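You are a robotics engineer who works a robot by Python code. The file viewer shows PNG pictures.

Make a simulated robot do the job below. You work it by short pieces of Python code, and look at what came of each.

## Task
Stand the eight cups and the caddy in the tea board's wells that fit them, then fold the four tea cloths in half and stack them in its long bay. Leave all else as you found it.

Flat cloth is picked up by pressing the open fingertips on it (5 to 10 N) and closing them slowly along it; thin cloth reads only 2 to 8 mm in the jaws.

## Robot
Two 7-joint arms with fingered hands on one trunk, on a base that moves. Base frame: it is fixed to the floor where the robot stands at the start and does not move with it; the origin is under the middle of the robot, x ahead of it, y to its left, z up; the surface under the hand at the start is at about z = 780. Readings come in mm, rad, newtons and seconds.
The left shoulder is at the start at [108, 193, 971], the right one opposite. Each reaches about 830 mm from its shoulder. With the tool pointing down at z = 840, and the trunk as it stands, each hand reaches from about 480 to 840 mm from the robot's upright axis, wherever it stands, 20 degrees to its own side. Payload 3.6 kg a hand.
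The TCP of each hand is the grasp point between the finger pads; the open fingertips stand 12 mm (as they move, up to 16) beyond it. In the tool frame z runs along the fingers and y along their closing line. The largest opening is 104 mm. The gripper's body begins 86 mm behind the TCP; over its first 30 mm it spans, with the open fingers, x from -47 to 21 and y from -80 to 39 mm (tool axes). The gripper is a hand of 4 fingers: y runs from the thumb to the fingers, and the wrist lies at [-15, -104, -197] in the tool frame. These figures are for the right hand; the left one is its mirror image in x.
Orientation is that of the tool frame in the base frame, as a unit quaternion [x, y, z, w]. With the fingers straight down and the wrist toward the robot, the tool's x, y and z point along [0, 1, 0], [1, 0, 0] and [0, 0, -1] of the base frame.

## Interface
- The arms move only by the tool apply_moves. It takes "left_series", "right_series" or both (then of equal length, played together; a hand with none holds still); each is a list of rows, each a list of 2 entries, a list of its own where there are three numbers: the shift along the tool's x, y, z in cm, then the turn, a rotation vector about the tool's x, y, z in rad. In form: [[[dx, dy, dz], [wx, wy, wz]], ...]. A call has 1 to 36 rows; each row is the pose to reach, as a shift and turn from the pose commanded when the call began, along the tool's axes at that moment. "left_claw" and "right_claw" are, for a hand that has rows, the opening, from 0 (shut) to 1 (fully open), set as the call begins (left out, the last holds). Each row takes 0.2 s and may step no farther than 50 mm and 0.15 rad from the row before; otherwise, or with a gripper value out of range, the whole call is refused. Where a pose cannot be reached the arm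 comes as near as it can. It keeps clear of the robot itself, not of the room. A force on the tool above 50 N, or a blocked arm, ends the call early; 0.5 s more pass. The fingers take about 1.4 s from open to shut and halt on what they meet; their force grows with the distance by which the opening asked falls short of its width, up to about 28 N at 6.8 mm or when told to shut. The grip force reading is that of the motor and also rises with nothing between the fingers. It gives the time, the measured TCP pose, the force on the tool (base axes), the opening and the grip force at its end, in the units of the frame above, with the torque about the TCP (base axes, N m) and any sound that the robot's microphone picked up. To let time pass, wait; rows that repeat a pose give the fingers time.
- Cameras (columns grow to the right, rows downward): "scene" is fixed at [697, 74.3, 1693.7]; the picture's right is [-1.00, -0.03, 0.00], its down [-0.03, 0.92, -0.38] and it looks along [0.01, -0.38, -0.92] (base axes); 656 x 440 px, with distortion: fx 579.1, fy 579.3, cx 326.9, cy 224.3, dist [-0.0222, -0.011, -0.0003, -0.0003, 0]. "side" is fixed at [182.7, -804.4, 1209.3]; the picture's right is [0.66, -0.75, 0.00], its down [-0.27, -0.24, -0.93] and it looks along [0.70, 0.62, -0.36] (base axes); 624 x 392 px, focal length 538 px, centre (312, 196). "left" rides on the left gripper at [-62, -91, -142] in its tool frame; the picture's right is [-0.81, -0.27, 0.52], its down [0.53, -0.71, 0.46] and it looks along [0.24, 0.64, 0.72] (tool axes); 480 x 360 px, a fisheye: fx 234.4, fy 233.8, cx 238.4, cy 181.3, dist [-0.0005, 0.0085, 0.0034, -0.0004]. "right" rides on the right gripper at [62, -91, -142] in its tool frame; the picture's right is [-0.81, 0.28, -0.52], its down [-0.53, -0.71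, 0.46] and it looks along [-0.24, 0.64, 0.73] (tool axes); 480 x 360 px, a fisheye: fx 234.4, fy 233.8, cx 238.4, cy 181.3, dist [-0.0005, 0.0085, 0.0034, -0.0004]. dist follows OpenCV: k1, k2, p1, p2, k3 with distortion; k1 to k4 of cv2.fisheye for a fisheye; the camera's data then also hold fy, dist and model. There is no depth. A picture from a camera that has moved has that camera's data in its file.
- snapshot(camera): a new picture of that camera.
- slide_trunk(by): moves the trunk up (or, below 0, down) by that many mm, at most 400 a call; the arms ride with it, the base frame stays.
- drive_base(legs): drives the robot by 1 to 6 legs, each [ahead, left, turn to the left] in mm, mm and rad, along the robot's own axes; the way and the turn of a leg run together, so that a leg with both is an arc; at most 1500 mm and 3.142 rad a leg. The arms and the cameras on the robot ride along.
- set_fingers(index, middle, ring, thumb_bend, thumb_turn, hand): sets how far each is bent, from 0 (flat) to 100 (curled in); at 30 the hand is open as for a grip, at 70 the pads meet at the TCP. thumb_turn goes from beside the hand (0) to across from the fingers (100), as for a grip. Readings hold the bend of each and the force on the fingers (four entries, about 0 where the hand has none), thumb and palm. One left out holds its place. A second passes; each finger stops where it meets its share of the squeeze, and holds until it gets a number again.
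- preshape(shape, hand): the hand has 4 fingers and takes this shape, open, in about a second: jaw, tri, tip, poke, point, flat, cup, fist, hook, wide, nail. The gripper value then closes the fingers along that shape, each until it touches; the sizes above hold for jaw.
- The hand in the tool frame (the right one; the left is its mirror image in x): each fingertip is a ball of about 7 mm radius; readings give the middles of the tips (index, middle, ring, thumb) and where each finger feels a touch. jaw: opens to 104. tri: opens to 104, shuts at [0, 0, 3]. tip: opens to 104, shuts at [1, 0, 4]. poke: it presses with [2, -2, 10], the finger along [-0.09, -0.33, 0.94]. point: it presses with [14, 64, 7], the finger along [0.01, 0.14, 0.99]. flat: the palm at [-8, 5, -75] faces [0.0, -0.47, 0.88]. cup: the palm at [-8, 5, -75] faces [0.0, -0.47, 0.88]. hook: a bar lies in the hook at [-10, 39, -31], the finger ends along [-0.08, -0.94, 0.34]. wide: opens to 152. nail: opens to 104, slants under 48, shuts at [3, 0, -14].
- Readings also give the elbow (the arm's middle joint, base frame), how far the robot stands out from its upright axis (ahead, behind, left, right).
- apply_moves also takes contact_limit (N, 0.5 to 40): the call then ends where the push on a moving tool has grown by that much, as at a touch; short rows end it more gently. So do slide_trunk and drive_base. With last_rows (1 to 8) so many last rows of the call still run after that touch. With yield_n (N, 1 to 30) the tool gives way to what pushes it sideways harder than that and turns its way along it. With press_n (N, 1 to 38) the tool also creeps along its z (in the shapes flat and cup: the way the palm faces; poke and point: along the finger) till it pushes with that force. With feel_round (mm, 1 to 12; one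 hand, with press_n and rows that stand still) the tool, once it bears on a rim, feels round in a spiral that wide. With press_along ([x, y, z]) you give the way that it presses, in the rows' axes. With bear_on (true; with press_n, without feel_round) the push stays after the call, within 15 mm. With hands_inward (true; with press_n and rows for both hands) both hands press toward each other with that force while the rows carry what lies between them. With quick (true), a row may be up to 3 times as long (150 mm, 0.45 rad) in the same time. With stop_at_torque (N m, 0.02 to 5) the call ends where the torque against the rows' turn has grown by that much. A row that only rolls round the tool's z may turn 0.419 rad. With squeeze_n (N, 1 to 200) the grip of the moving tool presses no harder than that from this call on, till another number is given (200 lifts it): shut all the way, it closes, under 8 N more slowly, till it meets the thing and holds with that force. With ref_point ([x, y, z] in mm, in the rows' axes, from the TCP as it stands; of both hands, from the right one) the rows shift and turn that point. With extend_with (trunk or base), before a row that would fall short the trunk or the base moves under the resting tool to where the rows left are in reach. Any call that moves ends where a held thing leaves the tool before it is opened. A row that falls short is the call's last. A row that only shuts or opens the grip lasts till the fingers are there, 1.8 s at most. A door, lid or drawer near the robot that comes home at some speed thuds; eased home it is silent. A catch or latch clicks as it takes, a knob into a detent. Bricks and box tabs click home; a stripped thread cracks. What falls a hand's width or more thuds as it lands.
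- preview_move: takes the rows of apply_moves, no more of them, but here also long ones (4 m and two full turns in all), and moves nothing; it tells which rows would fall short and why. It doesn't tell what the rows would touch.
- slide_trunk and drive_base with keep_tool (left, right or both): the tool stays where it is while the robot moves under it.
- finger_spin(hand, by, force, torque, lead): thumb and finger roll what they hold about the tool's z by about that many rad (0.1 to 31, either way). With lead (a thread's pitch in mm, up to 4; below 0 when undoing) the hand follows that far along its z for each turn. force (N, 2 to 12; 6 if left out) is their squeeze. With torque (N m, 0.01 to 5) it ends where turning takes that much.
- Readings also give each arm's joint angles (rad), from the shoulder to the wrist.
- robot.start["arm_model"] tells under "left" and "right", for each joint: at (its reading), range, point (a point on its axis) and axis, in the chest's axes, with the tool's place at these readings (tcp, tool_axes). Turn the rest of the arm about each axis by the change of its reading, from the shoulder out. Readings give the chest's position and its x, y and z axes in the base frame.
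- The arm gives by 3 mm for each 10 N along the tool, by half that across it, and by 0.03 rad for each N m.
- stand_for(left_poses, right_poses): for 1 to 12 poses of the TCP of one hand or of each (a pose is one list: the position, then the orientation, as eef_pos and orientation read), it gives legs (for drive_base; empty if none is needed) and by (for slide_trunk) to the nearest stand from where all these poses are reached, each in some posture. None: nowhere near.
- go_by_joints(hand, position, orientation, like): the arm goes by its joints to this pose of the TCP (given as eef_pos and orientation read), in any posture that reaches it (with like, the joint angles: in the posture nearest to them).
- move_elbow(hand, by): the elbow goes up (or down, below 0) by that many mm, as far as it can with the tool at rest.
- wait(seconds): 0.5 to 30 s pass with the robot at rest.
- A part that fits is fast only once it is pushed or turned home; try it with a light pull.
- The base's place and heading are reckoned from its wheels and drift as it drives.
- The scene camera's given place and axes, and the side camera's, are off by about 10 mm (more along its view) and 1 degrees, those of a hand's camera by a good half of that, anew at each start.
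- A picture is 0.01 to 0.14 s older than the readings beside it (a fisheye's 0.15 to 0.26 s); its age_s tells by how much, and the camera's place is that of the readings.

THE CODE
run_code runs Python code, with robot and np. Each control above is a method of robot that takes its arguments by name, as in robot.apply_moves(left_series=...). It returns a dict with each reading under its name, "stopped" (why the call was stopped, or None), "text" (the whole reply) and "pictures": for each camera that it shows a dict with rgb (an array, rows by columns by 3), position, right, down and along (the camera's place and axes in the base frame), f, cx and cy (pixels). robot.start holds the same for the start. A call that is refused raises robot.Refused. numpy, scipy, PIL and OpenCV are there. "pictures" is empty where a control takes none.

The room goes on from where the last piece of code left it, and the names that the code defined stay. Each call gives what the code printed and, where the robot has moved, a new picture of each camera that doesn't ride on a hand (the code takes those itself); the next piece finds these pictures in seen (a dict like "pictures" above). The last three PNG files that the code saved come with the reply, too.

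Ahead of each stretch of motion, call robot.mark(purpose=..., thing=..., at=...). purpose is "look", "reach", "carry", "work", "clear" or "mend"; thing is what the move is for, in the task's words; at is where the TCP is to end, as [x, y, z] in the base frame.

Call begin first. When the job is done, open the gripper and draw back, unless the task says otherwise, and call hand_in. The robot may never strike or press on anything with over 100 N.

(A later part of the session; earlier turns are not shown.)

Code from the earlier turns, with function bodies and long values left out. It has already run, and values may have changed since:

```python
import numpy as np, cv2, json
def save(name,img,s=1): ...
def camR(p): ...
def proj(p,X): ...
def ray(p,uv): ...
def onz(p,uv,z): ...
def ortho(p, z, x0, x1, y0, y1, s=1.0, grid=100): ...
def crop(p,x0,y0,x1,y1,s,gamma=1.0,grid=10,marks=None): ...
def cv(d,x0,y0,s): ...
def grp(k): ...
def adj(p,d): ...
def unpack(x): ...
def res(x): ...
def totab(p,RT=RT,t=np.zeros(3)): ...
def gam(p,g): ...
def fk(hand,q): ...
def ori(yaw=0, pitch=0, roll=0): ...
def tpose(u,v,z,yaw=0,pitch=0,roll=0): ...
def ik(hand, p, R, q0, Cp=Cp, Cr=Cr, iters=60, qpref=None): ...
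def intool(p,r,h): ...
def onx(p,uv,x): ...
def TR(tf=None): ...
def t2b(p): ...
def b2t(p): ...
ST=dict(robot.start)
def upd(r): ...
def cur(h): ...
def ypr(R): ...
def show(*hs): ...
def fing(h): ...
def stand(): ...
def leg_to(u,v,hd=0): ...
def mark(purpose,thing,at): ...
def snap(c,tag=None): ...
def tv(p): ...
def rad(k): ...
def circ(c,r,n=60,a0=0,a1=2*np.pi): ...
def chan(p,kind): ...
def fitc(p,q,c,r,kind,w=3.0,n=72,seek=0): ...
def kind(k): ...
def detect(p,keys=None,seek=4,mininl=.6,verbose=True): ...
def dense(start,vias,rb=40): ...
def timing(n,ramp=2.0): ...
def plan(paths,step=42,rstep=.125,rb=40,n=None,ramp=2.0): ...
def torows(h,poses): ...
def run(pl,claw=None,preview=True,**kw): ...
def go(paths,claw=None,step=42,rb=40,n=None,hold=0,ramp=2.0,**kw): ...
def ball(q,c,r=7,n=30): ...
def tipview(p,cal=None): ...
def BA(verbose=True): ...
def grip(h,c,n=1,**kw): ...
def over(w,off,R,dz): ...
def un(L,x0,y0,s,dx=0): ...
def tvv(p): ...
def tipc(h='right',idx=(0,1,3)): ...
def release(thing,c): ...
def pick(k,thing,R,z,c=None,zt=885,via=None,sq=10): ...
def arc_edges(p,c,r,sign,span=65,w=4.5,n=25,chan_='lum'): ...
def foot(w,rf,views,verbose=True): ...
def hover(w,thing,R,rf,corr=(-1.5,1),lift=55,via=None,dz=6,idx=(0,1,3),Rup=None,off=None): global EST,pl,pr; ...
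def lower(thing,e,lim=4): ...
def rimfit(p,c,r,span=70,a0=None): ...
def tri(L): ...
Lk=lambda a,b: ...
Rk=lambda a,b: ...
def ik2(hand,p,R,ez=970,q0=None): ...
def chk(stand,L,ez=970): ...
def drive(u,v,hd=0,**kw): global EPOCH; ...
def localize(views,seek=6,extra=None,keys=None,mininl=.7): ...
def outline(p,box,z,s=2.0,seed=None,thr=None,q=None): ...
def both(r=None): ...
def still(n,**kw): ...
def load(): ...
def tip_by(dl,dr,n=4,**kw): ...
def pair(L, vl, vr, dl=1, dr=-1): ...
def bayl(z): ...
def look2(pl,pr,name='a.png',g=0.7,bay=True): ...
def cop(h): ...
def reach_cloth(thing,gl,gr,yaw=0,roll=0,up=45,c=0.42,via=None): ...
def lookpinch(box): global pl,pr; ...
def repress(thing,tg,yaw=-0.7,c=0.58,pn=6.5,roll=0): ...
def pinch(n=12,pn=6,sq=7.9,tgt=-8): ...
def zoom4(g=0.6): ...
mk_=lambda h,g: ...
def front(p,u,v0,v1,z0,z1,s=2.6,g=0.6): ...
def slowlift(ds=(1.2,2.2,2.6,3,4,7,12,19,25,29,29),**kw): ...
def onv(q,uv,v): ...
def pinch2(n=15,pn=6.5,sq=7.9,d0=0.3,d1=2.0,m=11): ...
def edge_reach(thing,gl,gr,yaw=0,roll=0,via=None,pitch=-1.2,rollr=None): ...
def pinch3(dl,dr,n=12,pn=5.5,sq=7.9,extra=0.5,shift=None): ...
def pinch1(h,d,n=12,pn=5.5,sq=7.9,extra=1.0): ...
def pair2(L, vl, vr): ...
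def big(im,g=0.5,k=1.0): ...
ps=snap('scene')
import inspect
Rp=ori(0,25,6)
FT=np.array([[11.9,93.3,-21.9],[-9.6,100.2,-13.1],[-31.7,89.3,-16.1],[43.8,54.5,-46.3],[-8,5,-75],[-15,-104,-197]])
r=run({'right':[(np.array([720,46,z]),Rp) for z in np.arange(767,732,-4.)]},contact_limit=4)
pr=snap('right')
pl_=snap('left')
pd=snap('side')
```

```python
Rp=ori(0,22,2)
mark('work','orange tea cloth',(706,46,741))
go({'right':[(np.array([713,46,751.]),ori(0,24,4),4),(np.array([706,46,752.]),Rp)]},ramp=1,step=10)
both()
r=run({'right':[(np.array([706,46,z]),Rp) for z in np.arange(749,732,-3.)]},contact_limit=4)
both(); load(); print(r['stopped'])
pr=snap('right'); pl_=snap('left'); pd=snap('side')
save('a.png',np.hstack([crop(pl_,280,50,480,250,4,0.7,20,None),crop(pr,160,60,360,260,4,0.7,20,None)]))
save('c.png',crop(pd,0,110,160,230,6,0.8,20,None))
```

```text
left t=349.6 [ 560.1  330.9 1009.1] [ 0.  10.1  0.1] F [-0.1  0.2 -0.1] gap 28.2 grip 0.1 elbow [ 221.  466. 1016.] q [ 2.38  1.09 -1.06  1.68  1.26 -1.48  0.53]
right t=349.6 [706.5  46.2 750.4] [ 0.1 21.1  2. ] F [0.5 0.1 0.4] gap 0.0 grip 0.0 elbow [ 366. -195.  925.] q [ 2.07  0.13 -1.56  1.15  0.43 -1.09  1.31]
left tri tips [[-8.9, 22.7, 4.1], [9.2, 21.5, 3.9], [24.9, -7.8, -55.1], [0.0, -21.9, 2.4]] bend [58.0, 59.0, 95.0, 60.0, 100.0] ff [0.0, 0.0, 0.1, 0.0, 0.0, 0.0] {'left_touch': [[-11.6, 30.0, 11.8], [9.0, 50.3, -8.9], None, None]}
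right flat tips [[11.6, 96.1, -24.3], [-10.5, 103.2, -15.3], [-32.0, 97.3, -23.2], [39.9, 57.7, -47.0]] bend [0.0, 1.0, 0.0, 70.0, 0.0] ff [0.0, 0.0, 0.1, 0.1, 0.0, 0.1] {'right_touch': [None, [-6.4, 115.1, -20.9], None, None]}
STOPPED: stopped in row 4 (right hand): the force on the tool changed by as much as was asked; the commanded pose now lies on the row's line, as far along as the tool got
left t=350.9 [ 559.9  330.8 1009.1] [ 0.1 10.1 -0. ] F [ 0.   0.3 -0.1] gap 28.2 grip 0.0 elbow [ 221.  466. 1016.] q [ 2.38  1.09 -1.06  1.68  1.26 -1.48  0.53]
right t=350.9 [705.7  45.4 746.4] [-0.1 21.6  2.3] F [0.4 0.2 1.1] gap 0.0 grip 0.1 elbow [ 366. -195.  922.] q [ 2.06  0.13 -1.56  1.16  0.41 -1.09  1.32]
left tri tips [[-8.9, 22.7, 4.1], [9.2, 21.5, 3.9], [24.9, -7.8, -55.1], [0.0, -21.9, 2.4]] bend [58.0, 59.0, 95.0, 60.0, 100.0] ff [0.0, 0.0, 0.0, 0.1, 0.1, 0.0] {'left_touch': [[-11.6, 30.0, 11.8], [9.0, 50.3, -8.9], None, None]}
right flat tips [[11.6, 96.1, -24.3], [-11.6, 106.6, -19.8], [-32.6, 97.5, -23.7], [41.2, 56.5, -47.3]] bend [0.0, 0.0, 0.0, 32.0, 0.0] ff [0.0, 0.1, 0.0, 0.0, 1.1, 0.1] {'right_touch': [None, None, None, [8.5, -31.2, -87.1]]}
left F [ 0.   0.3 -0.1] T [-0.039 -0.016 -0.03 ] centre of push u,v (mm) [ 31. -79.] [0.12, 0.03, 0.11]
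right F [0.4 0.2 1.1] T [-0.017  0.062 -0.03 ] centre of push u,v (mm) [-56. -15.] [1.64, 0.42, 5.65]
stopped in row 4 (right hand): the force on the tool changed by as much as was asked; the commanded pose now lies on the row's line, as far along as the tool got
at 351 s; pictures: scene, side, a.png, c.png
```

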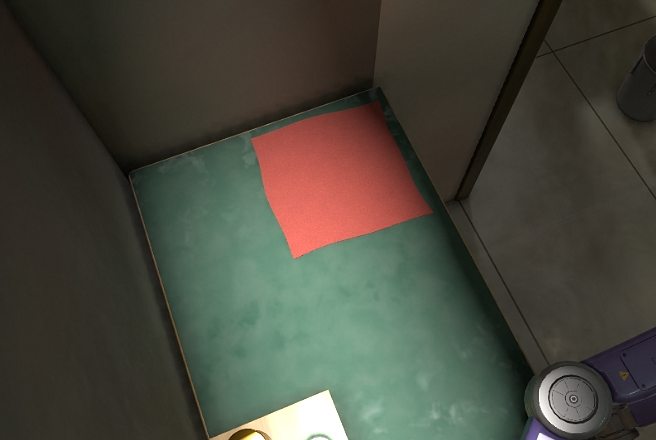

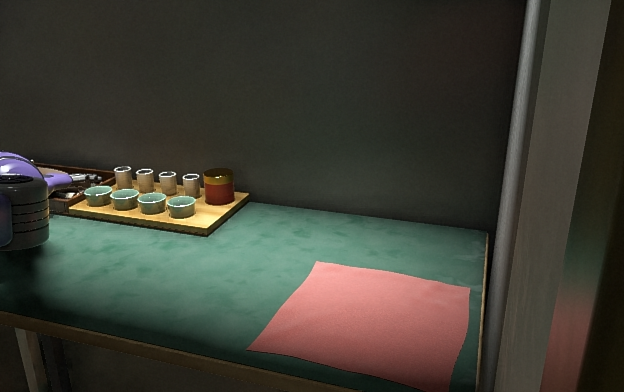

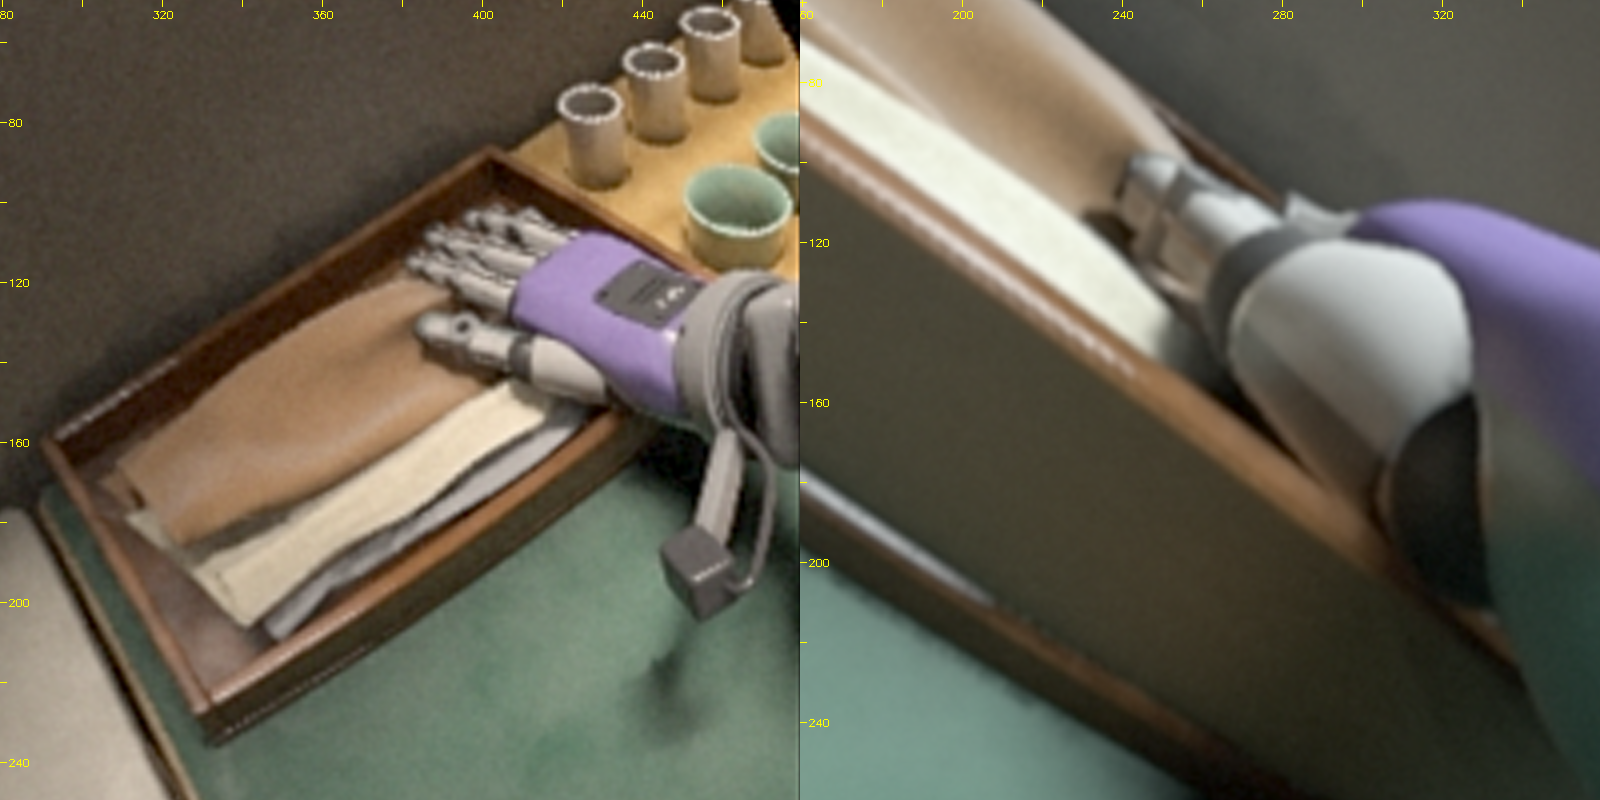

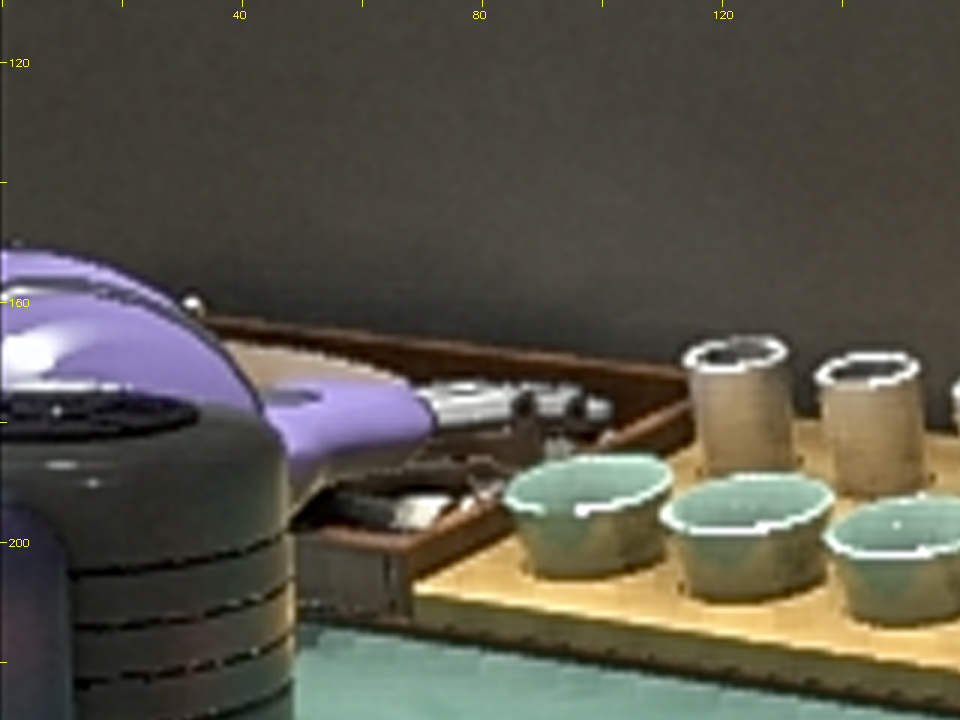

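```python
Rp=ori(0,16,2)
mark('work','orange tea cloth',(700,46,747))
r=run({'right':[(np.array([704,46,749.]),ori(0,20,2)),(np.array([702,46,752.]),ori(0,18,2)),(np.array([700,46,754.]),Rp)]+[(np.array([700,46,z]),Rp) for z in np.arange(751,738,-3.)]},contact_limit=4)
both(); load(); print(r['stopped'])
pl_=snap('left')
save('b.png',crop(pl_,280,50,480,250,4,0.7,20,None))
mark('work','orange tea cloth',(700,115,790))
go({'right':[(np.array([700,50,792.]),Rp,25),(np.array([700,115,795.]),Rp)]},ramp=1.5,step=30)
pr=snap('right'); pl_=snap('left'); pd=snap('side')
save('a.png',np.hstack([crop(pl_,280,50,480,250,4,0.7,20,None),crop(pr,160,60,360,260,4,0.7,20,None)]))
save('c.png',crop(pd,0,110,160,230,6,0.8,20,None))
```

```text
STOPPED: stopped in row 8 (right hand): the force on the tool changed by as much as was asked; the commanded pose now lies on the row's line, as far along as the tool got
left t=353.1 [ 559.8  330.8 1009.2] [ 0.1 10.1 -0. ] F [ 0.   0.1 -0.3] gap 28.2 grip 0.1 elbow [ 221.  466. 1016.] q [ 2.38  1.09 -1.06  1.68  1.26 -1.48  0.53]
right t=353.1 [700.5  46.7 746.5] [-0.1 17.1  1.7] F [ 0.9 -0.1  3.1] gap 96.0 grip 0.0 elbow [ 366. -192.  925.] q [ 2.07  0.12 -1.52  1.13  0.51 -1.11  1.24]
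left tri tips [[-8.9, 22.7, 4.1], [9.2, 21.5, 3.9], [24.9, -7.8, -55.1], [0.0, -21.9, 2.4]] bend [58.0, 59.0, 95.0, 60.0, 100.0] ff [0.0, 0.0, 0.0, 0.0, 0.0, 0.0] {'left_touch': [[-11.6, 30.0, 11.8], [9.0, 50.3, -8.9], None, None]}
right flat tips [[11.8, 96.3, -26.1], [-11.6, 106.6, -19.8], [-33.1, 98.2, -23.1], [41.3, 55.3, -47.2]] bend [0.0, 0.0, 0.0, 70.0, 0.0] ff [0.0, 0.1, 0.0, 0.0, 0.0, 0.0] {'right_touch': [None, None, None, [8.5, -31.2, -87.1]]}
left F [ 0.   0.1 -0.3] T [-0.017 -0.014 -0.01 ] centre of push u,v (mm) [ 29. -34.] [0.12, 0.03, 0.11]
right F [ 0.9 -0.1  3.1] T [-0.005 -0.161  0.02 ] centre of push u,v (mm) [52. -2.] [1.64, 0.42, 5.65]
stopped in row 8 (right hand): the force on the tool changed by as much as was asked; the commanded pose now lies on the row's line, as far along as the tool got
at 355 s; pictures: scene, side, b.png, a.png, c.png
```

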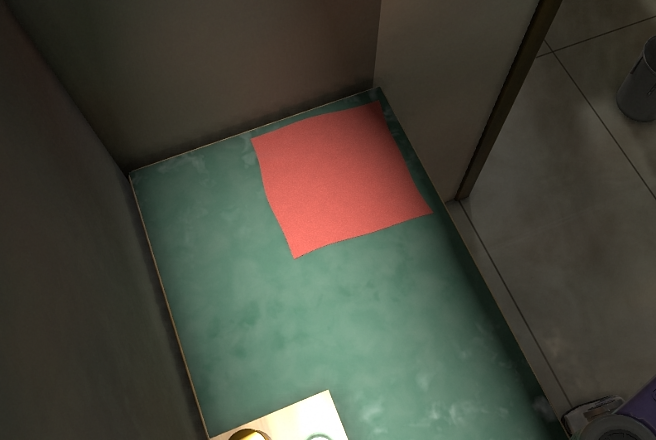

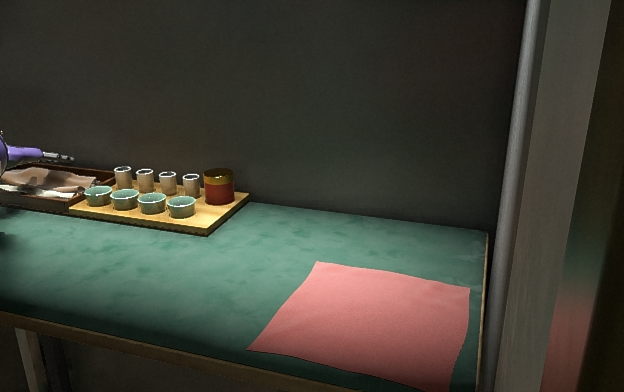

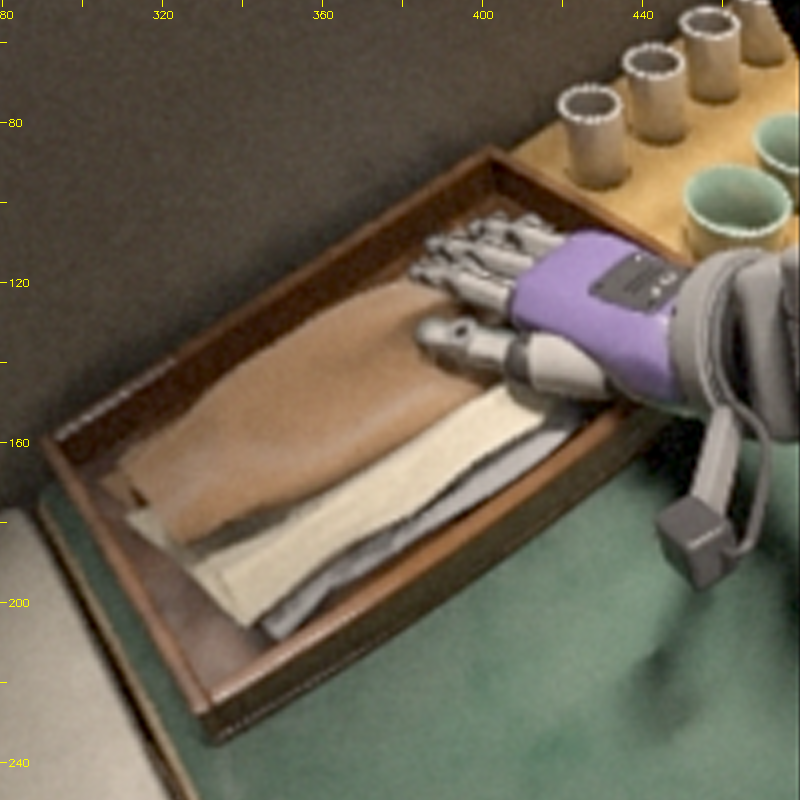

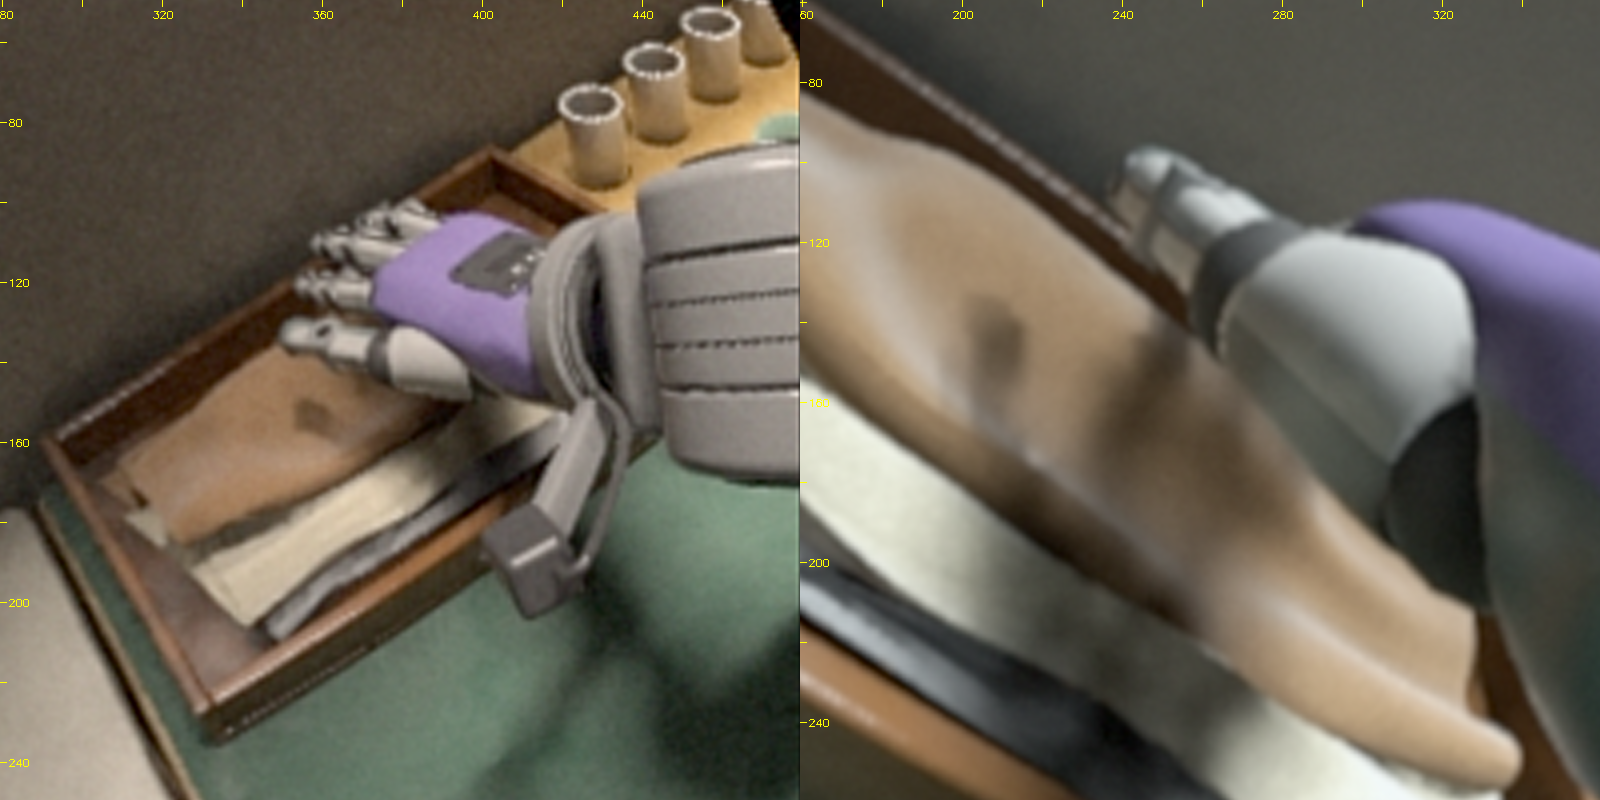

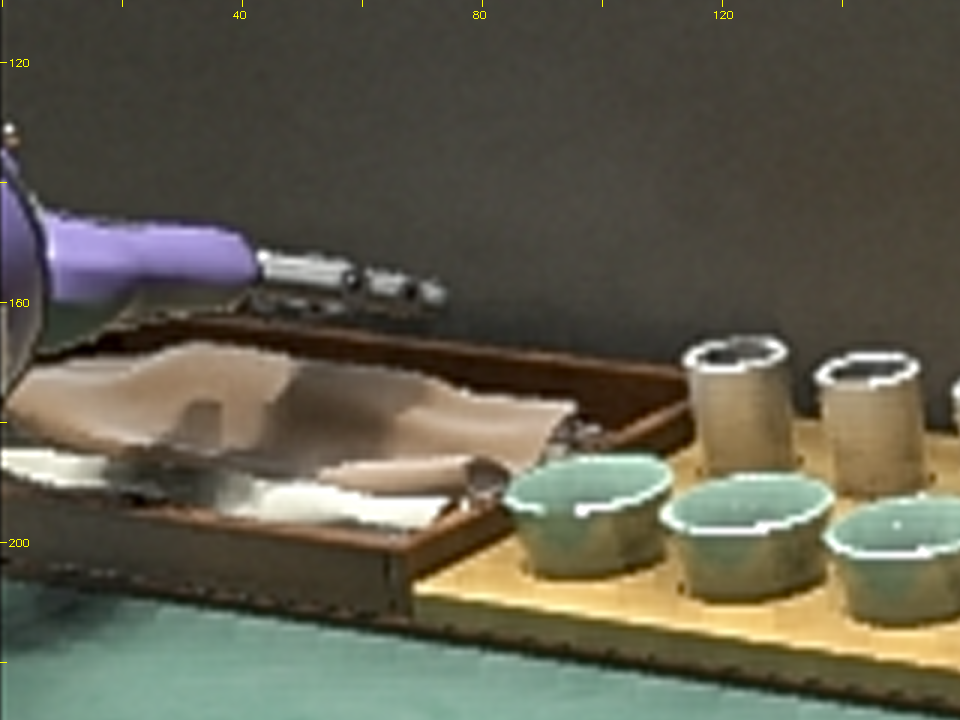

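```python
Rp=ori(0,16,1)
def pat(u,v,Rp,z0,z1,via=None,lim=4):
    mark('work','orange tea cloth',(u,v,z1))
    go({'right':(via or [])+[(np.array([u,v,z0],float),Rp)]},ramp=1.5,step=28)
    r=run({'right':[(np.array([u,v,z],float),Rp) for z in np.arange(z0-4,z1-8,-4.)]},contact_limit=lim)
    show('right') if False else None
    print(cur('right')[0].round(1),np.round(ST['right_force'],1),'cop %.0f'%cop('right'),r['stopped'] and r['stopped'][:20]); fing('right')
pat(700,122,Rp,760,747)
pl_=snap('left'); b1=crop(pl_,280,50,480,250,4,0.7,20,None)
pat(700,200,Rp,760,747,via=[(np.array([700,124,792.]),Rp,25),(np.array([700,198,792.]),Rp,25)])
pl_=snap('left'); pr=snap('right'); pd=snap('side')
save('a.png',np.hstack([b1,crop(pl_,280,50,480,250,4,0.7,20,None)]))
save('c.png',crop(pd,0,110,160,230,6,0.8,20,None))
```

```text
STOPPED: stopped in row 5 (right hand): the force on the tool changed by as much as was asked; the commanded pose now lies on the row's line, as far along as the tool got
[700.1 122.1 750.4] [0.  0.3 0. ] cop -6 stopped in row 5 (ri
right flat tips [[11.7, 95.9, -25.2], [-11.7, 106.3, -18.8], [-33.0, 99.7, -24.9], [41.3, 55.3, -47.2]] bend [0.0, 0.0, 0.0, 70.0, 0.0] ff [0.0, 0.1, 0.0, 0.0, 0.1, 0.0] {'right_touch': [None, None, None, [8.5, -31.2, -87.1]]}
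Traceback (most recent call last):
  File "code149", line 10, in <module>
    pat(700,200,Rp,760,747,via=[(np.array([700,124,792.]),Rp,25),(np.array([700,198,792.]),Rp,25)])
    ~~~^^^^^^^^^^^^^^^^^^^^^^^^^^^^^^^^^^^^^^^^^^^^^^^^^^^^^^^^^^^^^^^^^^^^^^^^^^^^^^^^^^^^^^^^^^^^
  File "code149", line 4, in pat
    go({'right':(via or [])+[(np.array([u,v,z0],float),Rp)]},ramp=1.5,step=28)
    ~~^^^^^^^^^^^^^^^^^^^^^^^^^^^^^^^^^^^^^^^^^^^^^^^^^^^^^^^^^^^^^^^^^^^^^^^^
  File "code13", line 84, in go
    return run(pl,claw,**kw)
  File "code13", line 75, in run
    if not t.startswith('every row is in reach'): raise RuntimeError(t)
                                                  ^^^^^^^^^^^^^^^^^^^^^
RuntimeError: right hand would fall short: row 4, 5, 6 (row 4: the arm would meet the robot's body; short by 15.0 mm and 0.0 rad; the last pose is in reach with the trunk moved by -200.0 mm; with extend_with the robot looks for a place from which the rows are in reach)
right fingertips at the last pose, as now bent (base frame): [[638.0, 513.0, 809.0], [657.0, 496.0, 807.0], [658.0, 472.0, 811.0], [585.0, 522.0, 819.0]]
at 358 s; pictures: scene, side
```

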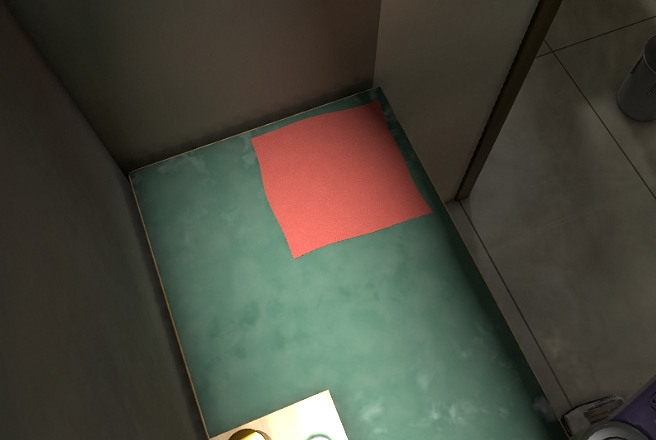

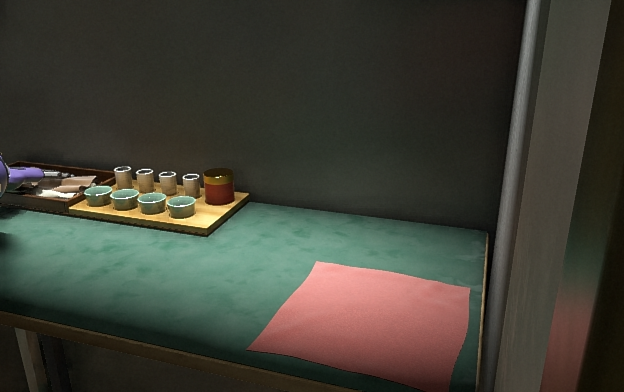

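```python
pl_=snap('left'); save('a.png',crop(pl_,280,50,480,250,4,0.7,20,None))
def prev(paths,**kw):
    pl=plan(paths,**kw); print(robot.preview_move(**{h+'_series':torows(h,v) for h,v in pl.items()})['text'][:330])
for yaw,v in[(12,190),(18,185),(25,175)]:
    R2=ori(yaw,16,1)
    prev({'right':[(np.array([700,124,792.]),Rp,25),(np.array([703,v,792.]),R2,25),(np.array([703,v,745.]),R2)]},step=28)
```

```text
right hand would fall short: row 6, 7 (row 6: the arm would meet the robot's body; short by 5.0 mm and 0.0 rad; the last pose is in reach with the trunk moved by -50.0 mm; with extend_with the robot looks for a place from which the rows are in reach)
right fingertips at the last pose, as now bent (base frame): [[633.0, 519.0, 79
every row is in reach
right fingertips at the last pose, as now bent (base frame): [[629.0, 520.0, 794.0], [652.0, 511.0, 791.0], [660.0, 489.0, 794.0], [576.0, 513.0, 804.0]]
every row is in reach
right fingertips at the last pose, as now bent (base frame): [[624.0, 518.0, 794.0], [649.0, 511.0, 791.0], [659.0, 490.0, 794.0], [573.0, 503.0, 804.0]]
at 358 s; pictures: scene, side, a.png
```

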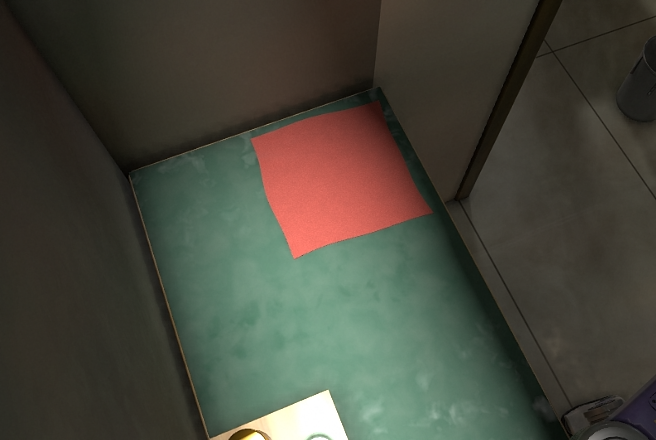

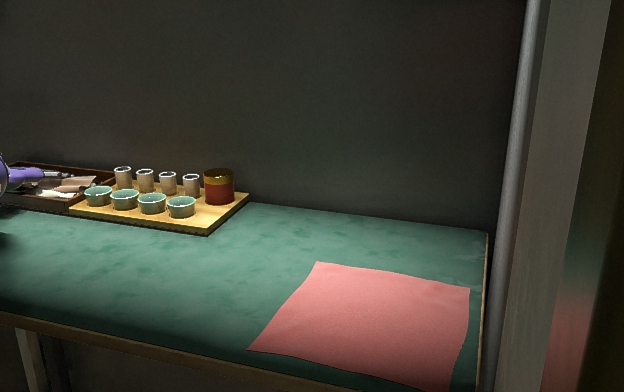

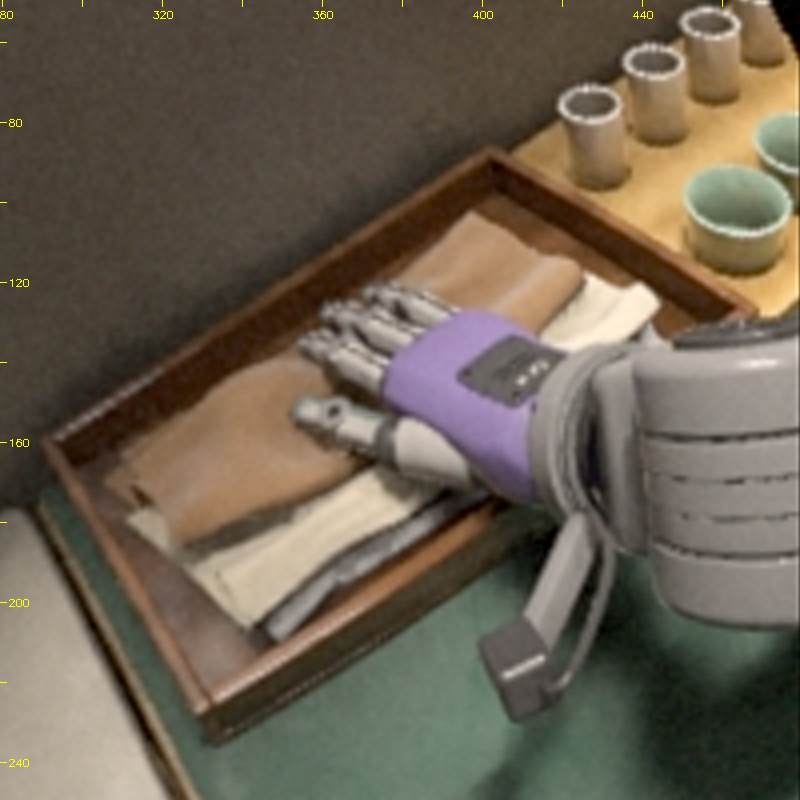

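```python
R2=ori(18,15,1)
pat(702,183,R2,758,745,via=[(np.array([700,124,792.]),Rp,25),(np.array([702,183,792.]),R2,25)])
R3=ori(18,6,1)
mark('work','orange tea cloth',(625,183,815))
go({'right':[(np.array([696,183,805.]),R2,35),(np.array([628,183,822.]),R3)]},ramp=1.5,step=30)
pl_=snap('left'); pr=snap('right'); pd=snap('side')
save('a.png',np.hstack([crop(pl_,280,50,480,250,4,0.7,20,None),crop(pr,120,20,420,260,3.3334,0.7,20,None)]))
save('c.png',crop(pd,0,110,160,230,6,0.8,20,None))
save('b.png',np.hstack([ortho(gam(tv(p),.7),800,630,850,-40,290,2.5,50) for p in (pl_,pr)]))
```

```text
STOPPED: stopped in row 5 (right hand): the force on the tool changed by as much as was asked; the commanded pose now lies on the row's line, as far along as the tool got
[702.9 183.8 747. ] [1.  0.4 2.9] cop 84 stopped in row 5 (ri
right flat tips [[11.9, 97.0, -25.7], [-11.3, 107.1, -19.5], [-33.2, 97.4, -23.7], [41.3, 55.3, -47.2]] bend [0.0, 0.0, 0.0, 33.0, 1.0] ff [0.1, 0.0, 0.0, 0.1, 0.1, 0.2] {'right_touch': [None, None, None, [8.5, -31.2, -87.1]]}
at 363 s; pictures: scene, side, a.png, c.png, b.png
```

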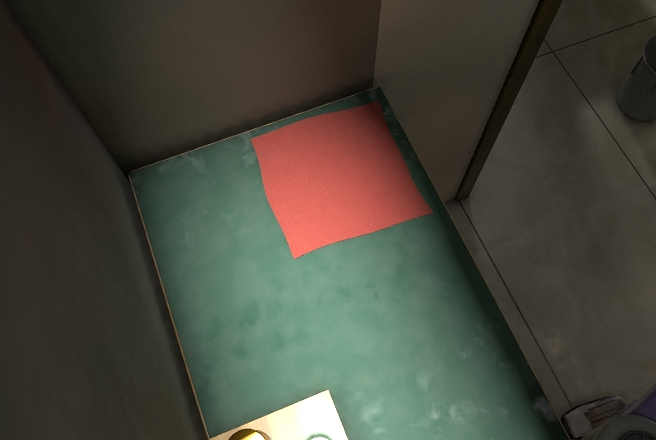

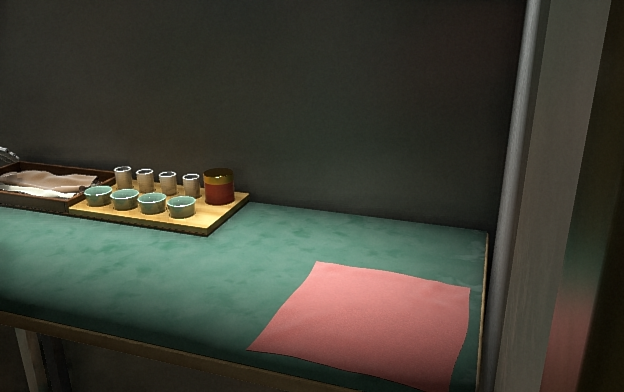

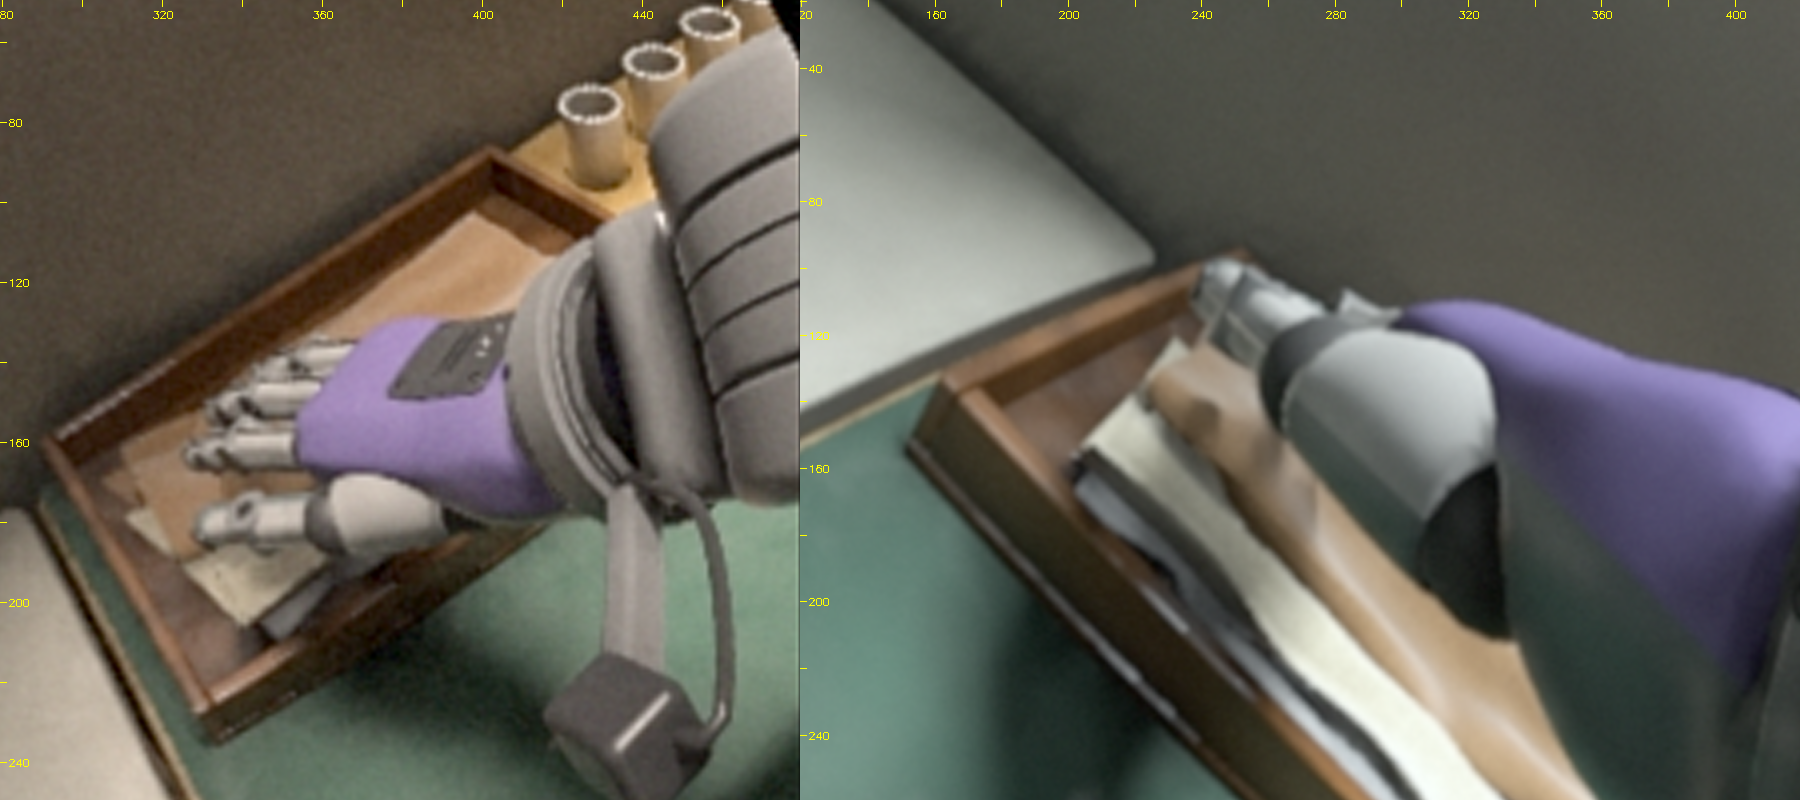

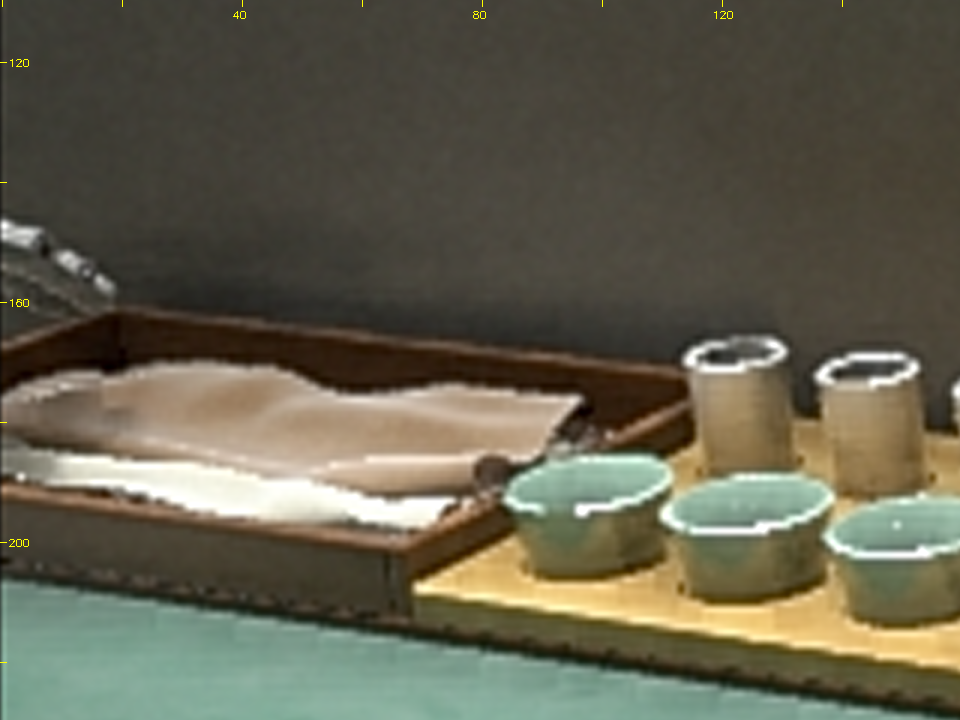

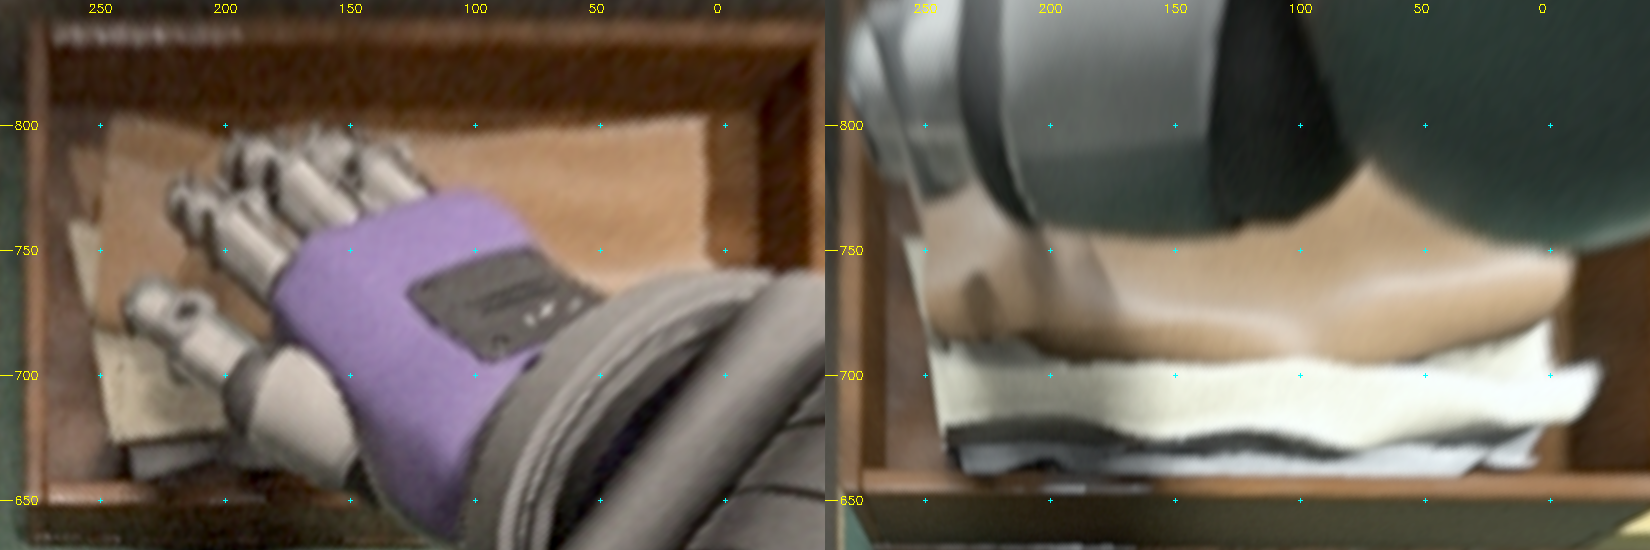

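```python
R3=ori(16,10,1); R4=ori(6,10,1); R5=ori(0,10,1)
pat(629,190,R3,777,764)
pat(622,122,R4,777,764,via=[(np.array([629,188,802.]),R3,20),(np.array([622,124,802.]),R4,20)])
pat(629,46,R5,777,764,via=[(np.array([622,120,802.]),R4,20),(np.array([629,48,802.]),R5,20)])
pl_=snap('left'); b1=crop(pl_,280,50,480,250,4,0.7,20,None)
mark('clear','orange tea cloth',(650,0,900))
go({'right':[(np.array([629,46,830.]),R5,35),(np.array([650,0,900.]),ori(0,10,0))]},ramp=2,step=36)
pl_=snap('left'); pr=snap('right'); pd=snap('side')
save('a.png',np.hstack([b1,crop(pl_,280,50,480,250,4,0.7,20,None)]))
save('c.png',crop(pd,0,110,160,230,6,0.8,20,None))
save('b.png',np.hstack([ortho(gam(tv(p),.7),797,630,850,-40,290,2.5,50) for p in (pl_,pr)]))
```

```text
STOPPED: stopped in row 5 (right hand): the force on the tool changed by as much as was asked; the commanded pose now lies on the row's line, as far along as the tool got
[630.  190.5 760.7] [-0.2  0.   2.1] cop 86 stopped in row 5 (ri
right flat tips [[11.2, 96.3, -25.4], [-10.9, 107.0, -20.0], [-33.0, 97.4, -24.4], [39.4, 57.1, -47.6]] bend [1.0, 0.0, 0.0, 70.0, 0.0] ff [0.0, 0.0, 0.0, 0.0, 0.4, 0.1] {'right_touch': [None, None, None, [35.0, 35.7, -48.6]]}
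[621.6 123.  759.7] [-0.6 -0.5  3.4] cop 59 None
right flat tips [[12.4, 97.5, -25.3], [-11.0, 107.3, -21.2], [-33.0, 97.4, -24.4], [40.4, 56.4, -49.0]] bend [0.0, 0.0, 0.0, 33.0, 0.0] ff [0.0, 0.0, 0.0, 0.1, 2.4, 0.0] {'right_touch': [None, None, None, [29.7, 32.1, -56.1]]}
STOPPED: stopped in row 5 (right hand): the force on the tool changed by as much as was asked; the commanded pose now lies on the row's line, as far along as the tool got
[629.7  47.3 759.5] [-0.2  0.1  1. ] cop 96 stopped in row 5 (ri
right flat tips [[12.4, 97.5, -25.3], [-10.9, 107.1, -21.8], [-33.6, 97.7, -23.7], [40.0, 56.2, -46.7]] bend [0.0, 0.0, 0.0, 70.0, 0.0] ff [0.0, 0.1, 0.0, 0.0, 0.0, 0.0] {'right_touch': [None, None, None, [29.7, 32.1, -56.1]]}
at 374 s; pictures: scene, side, a.png, c.png, b.png
```

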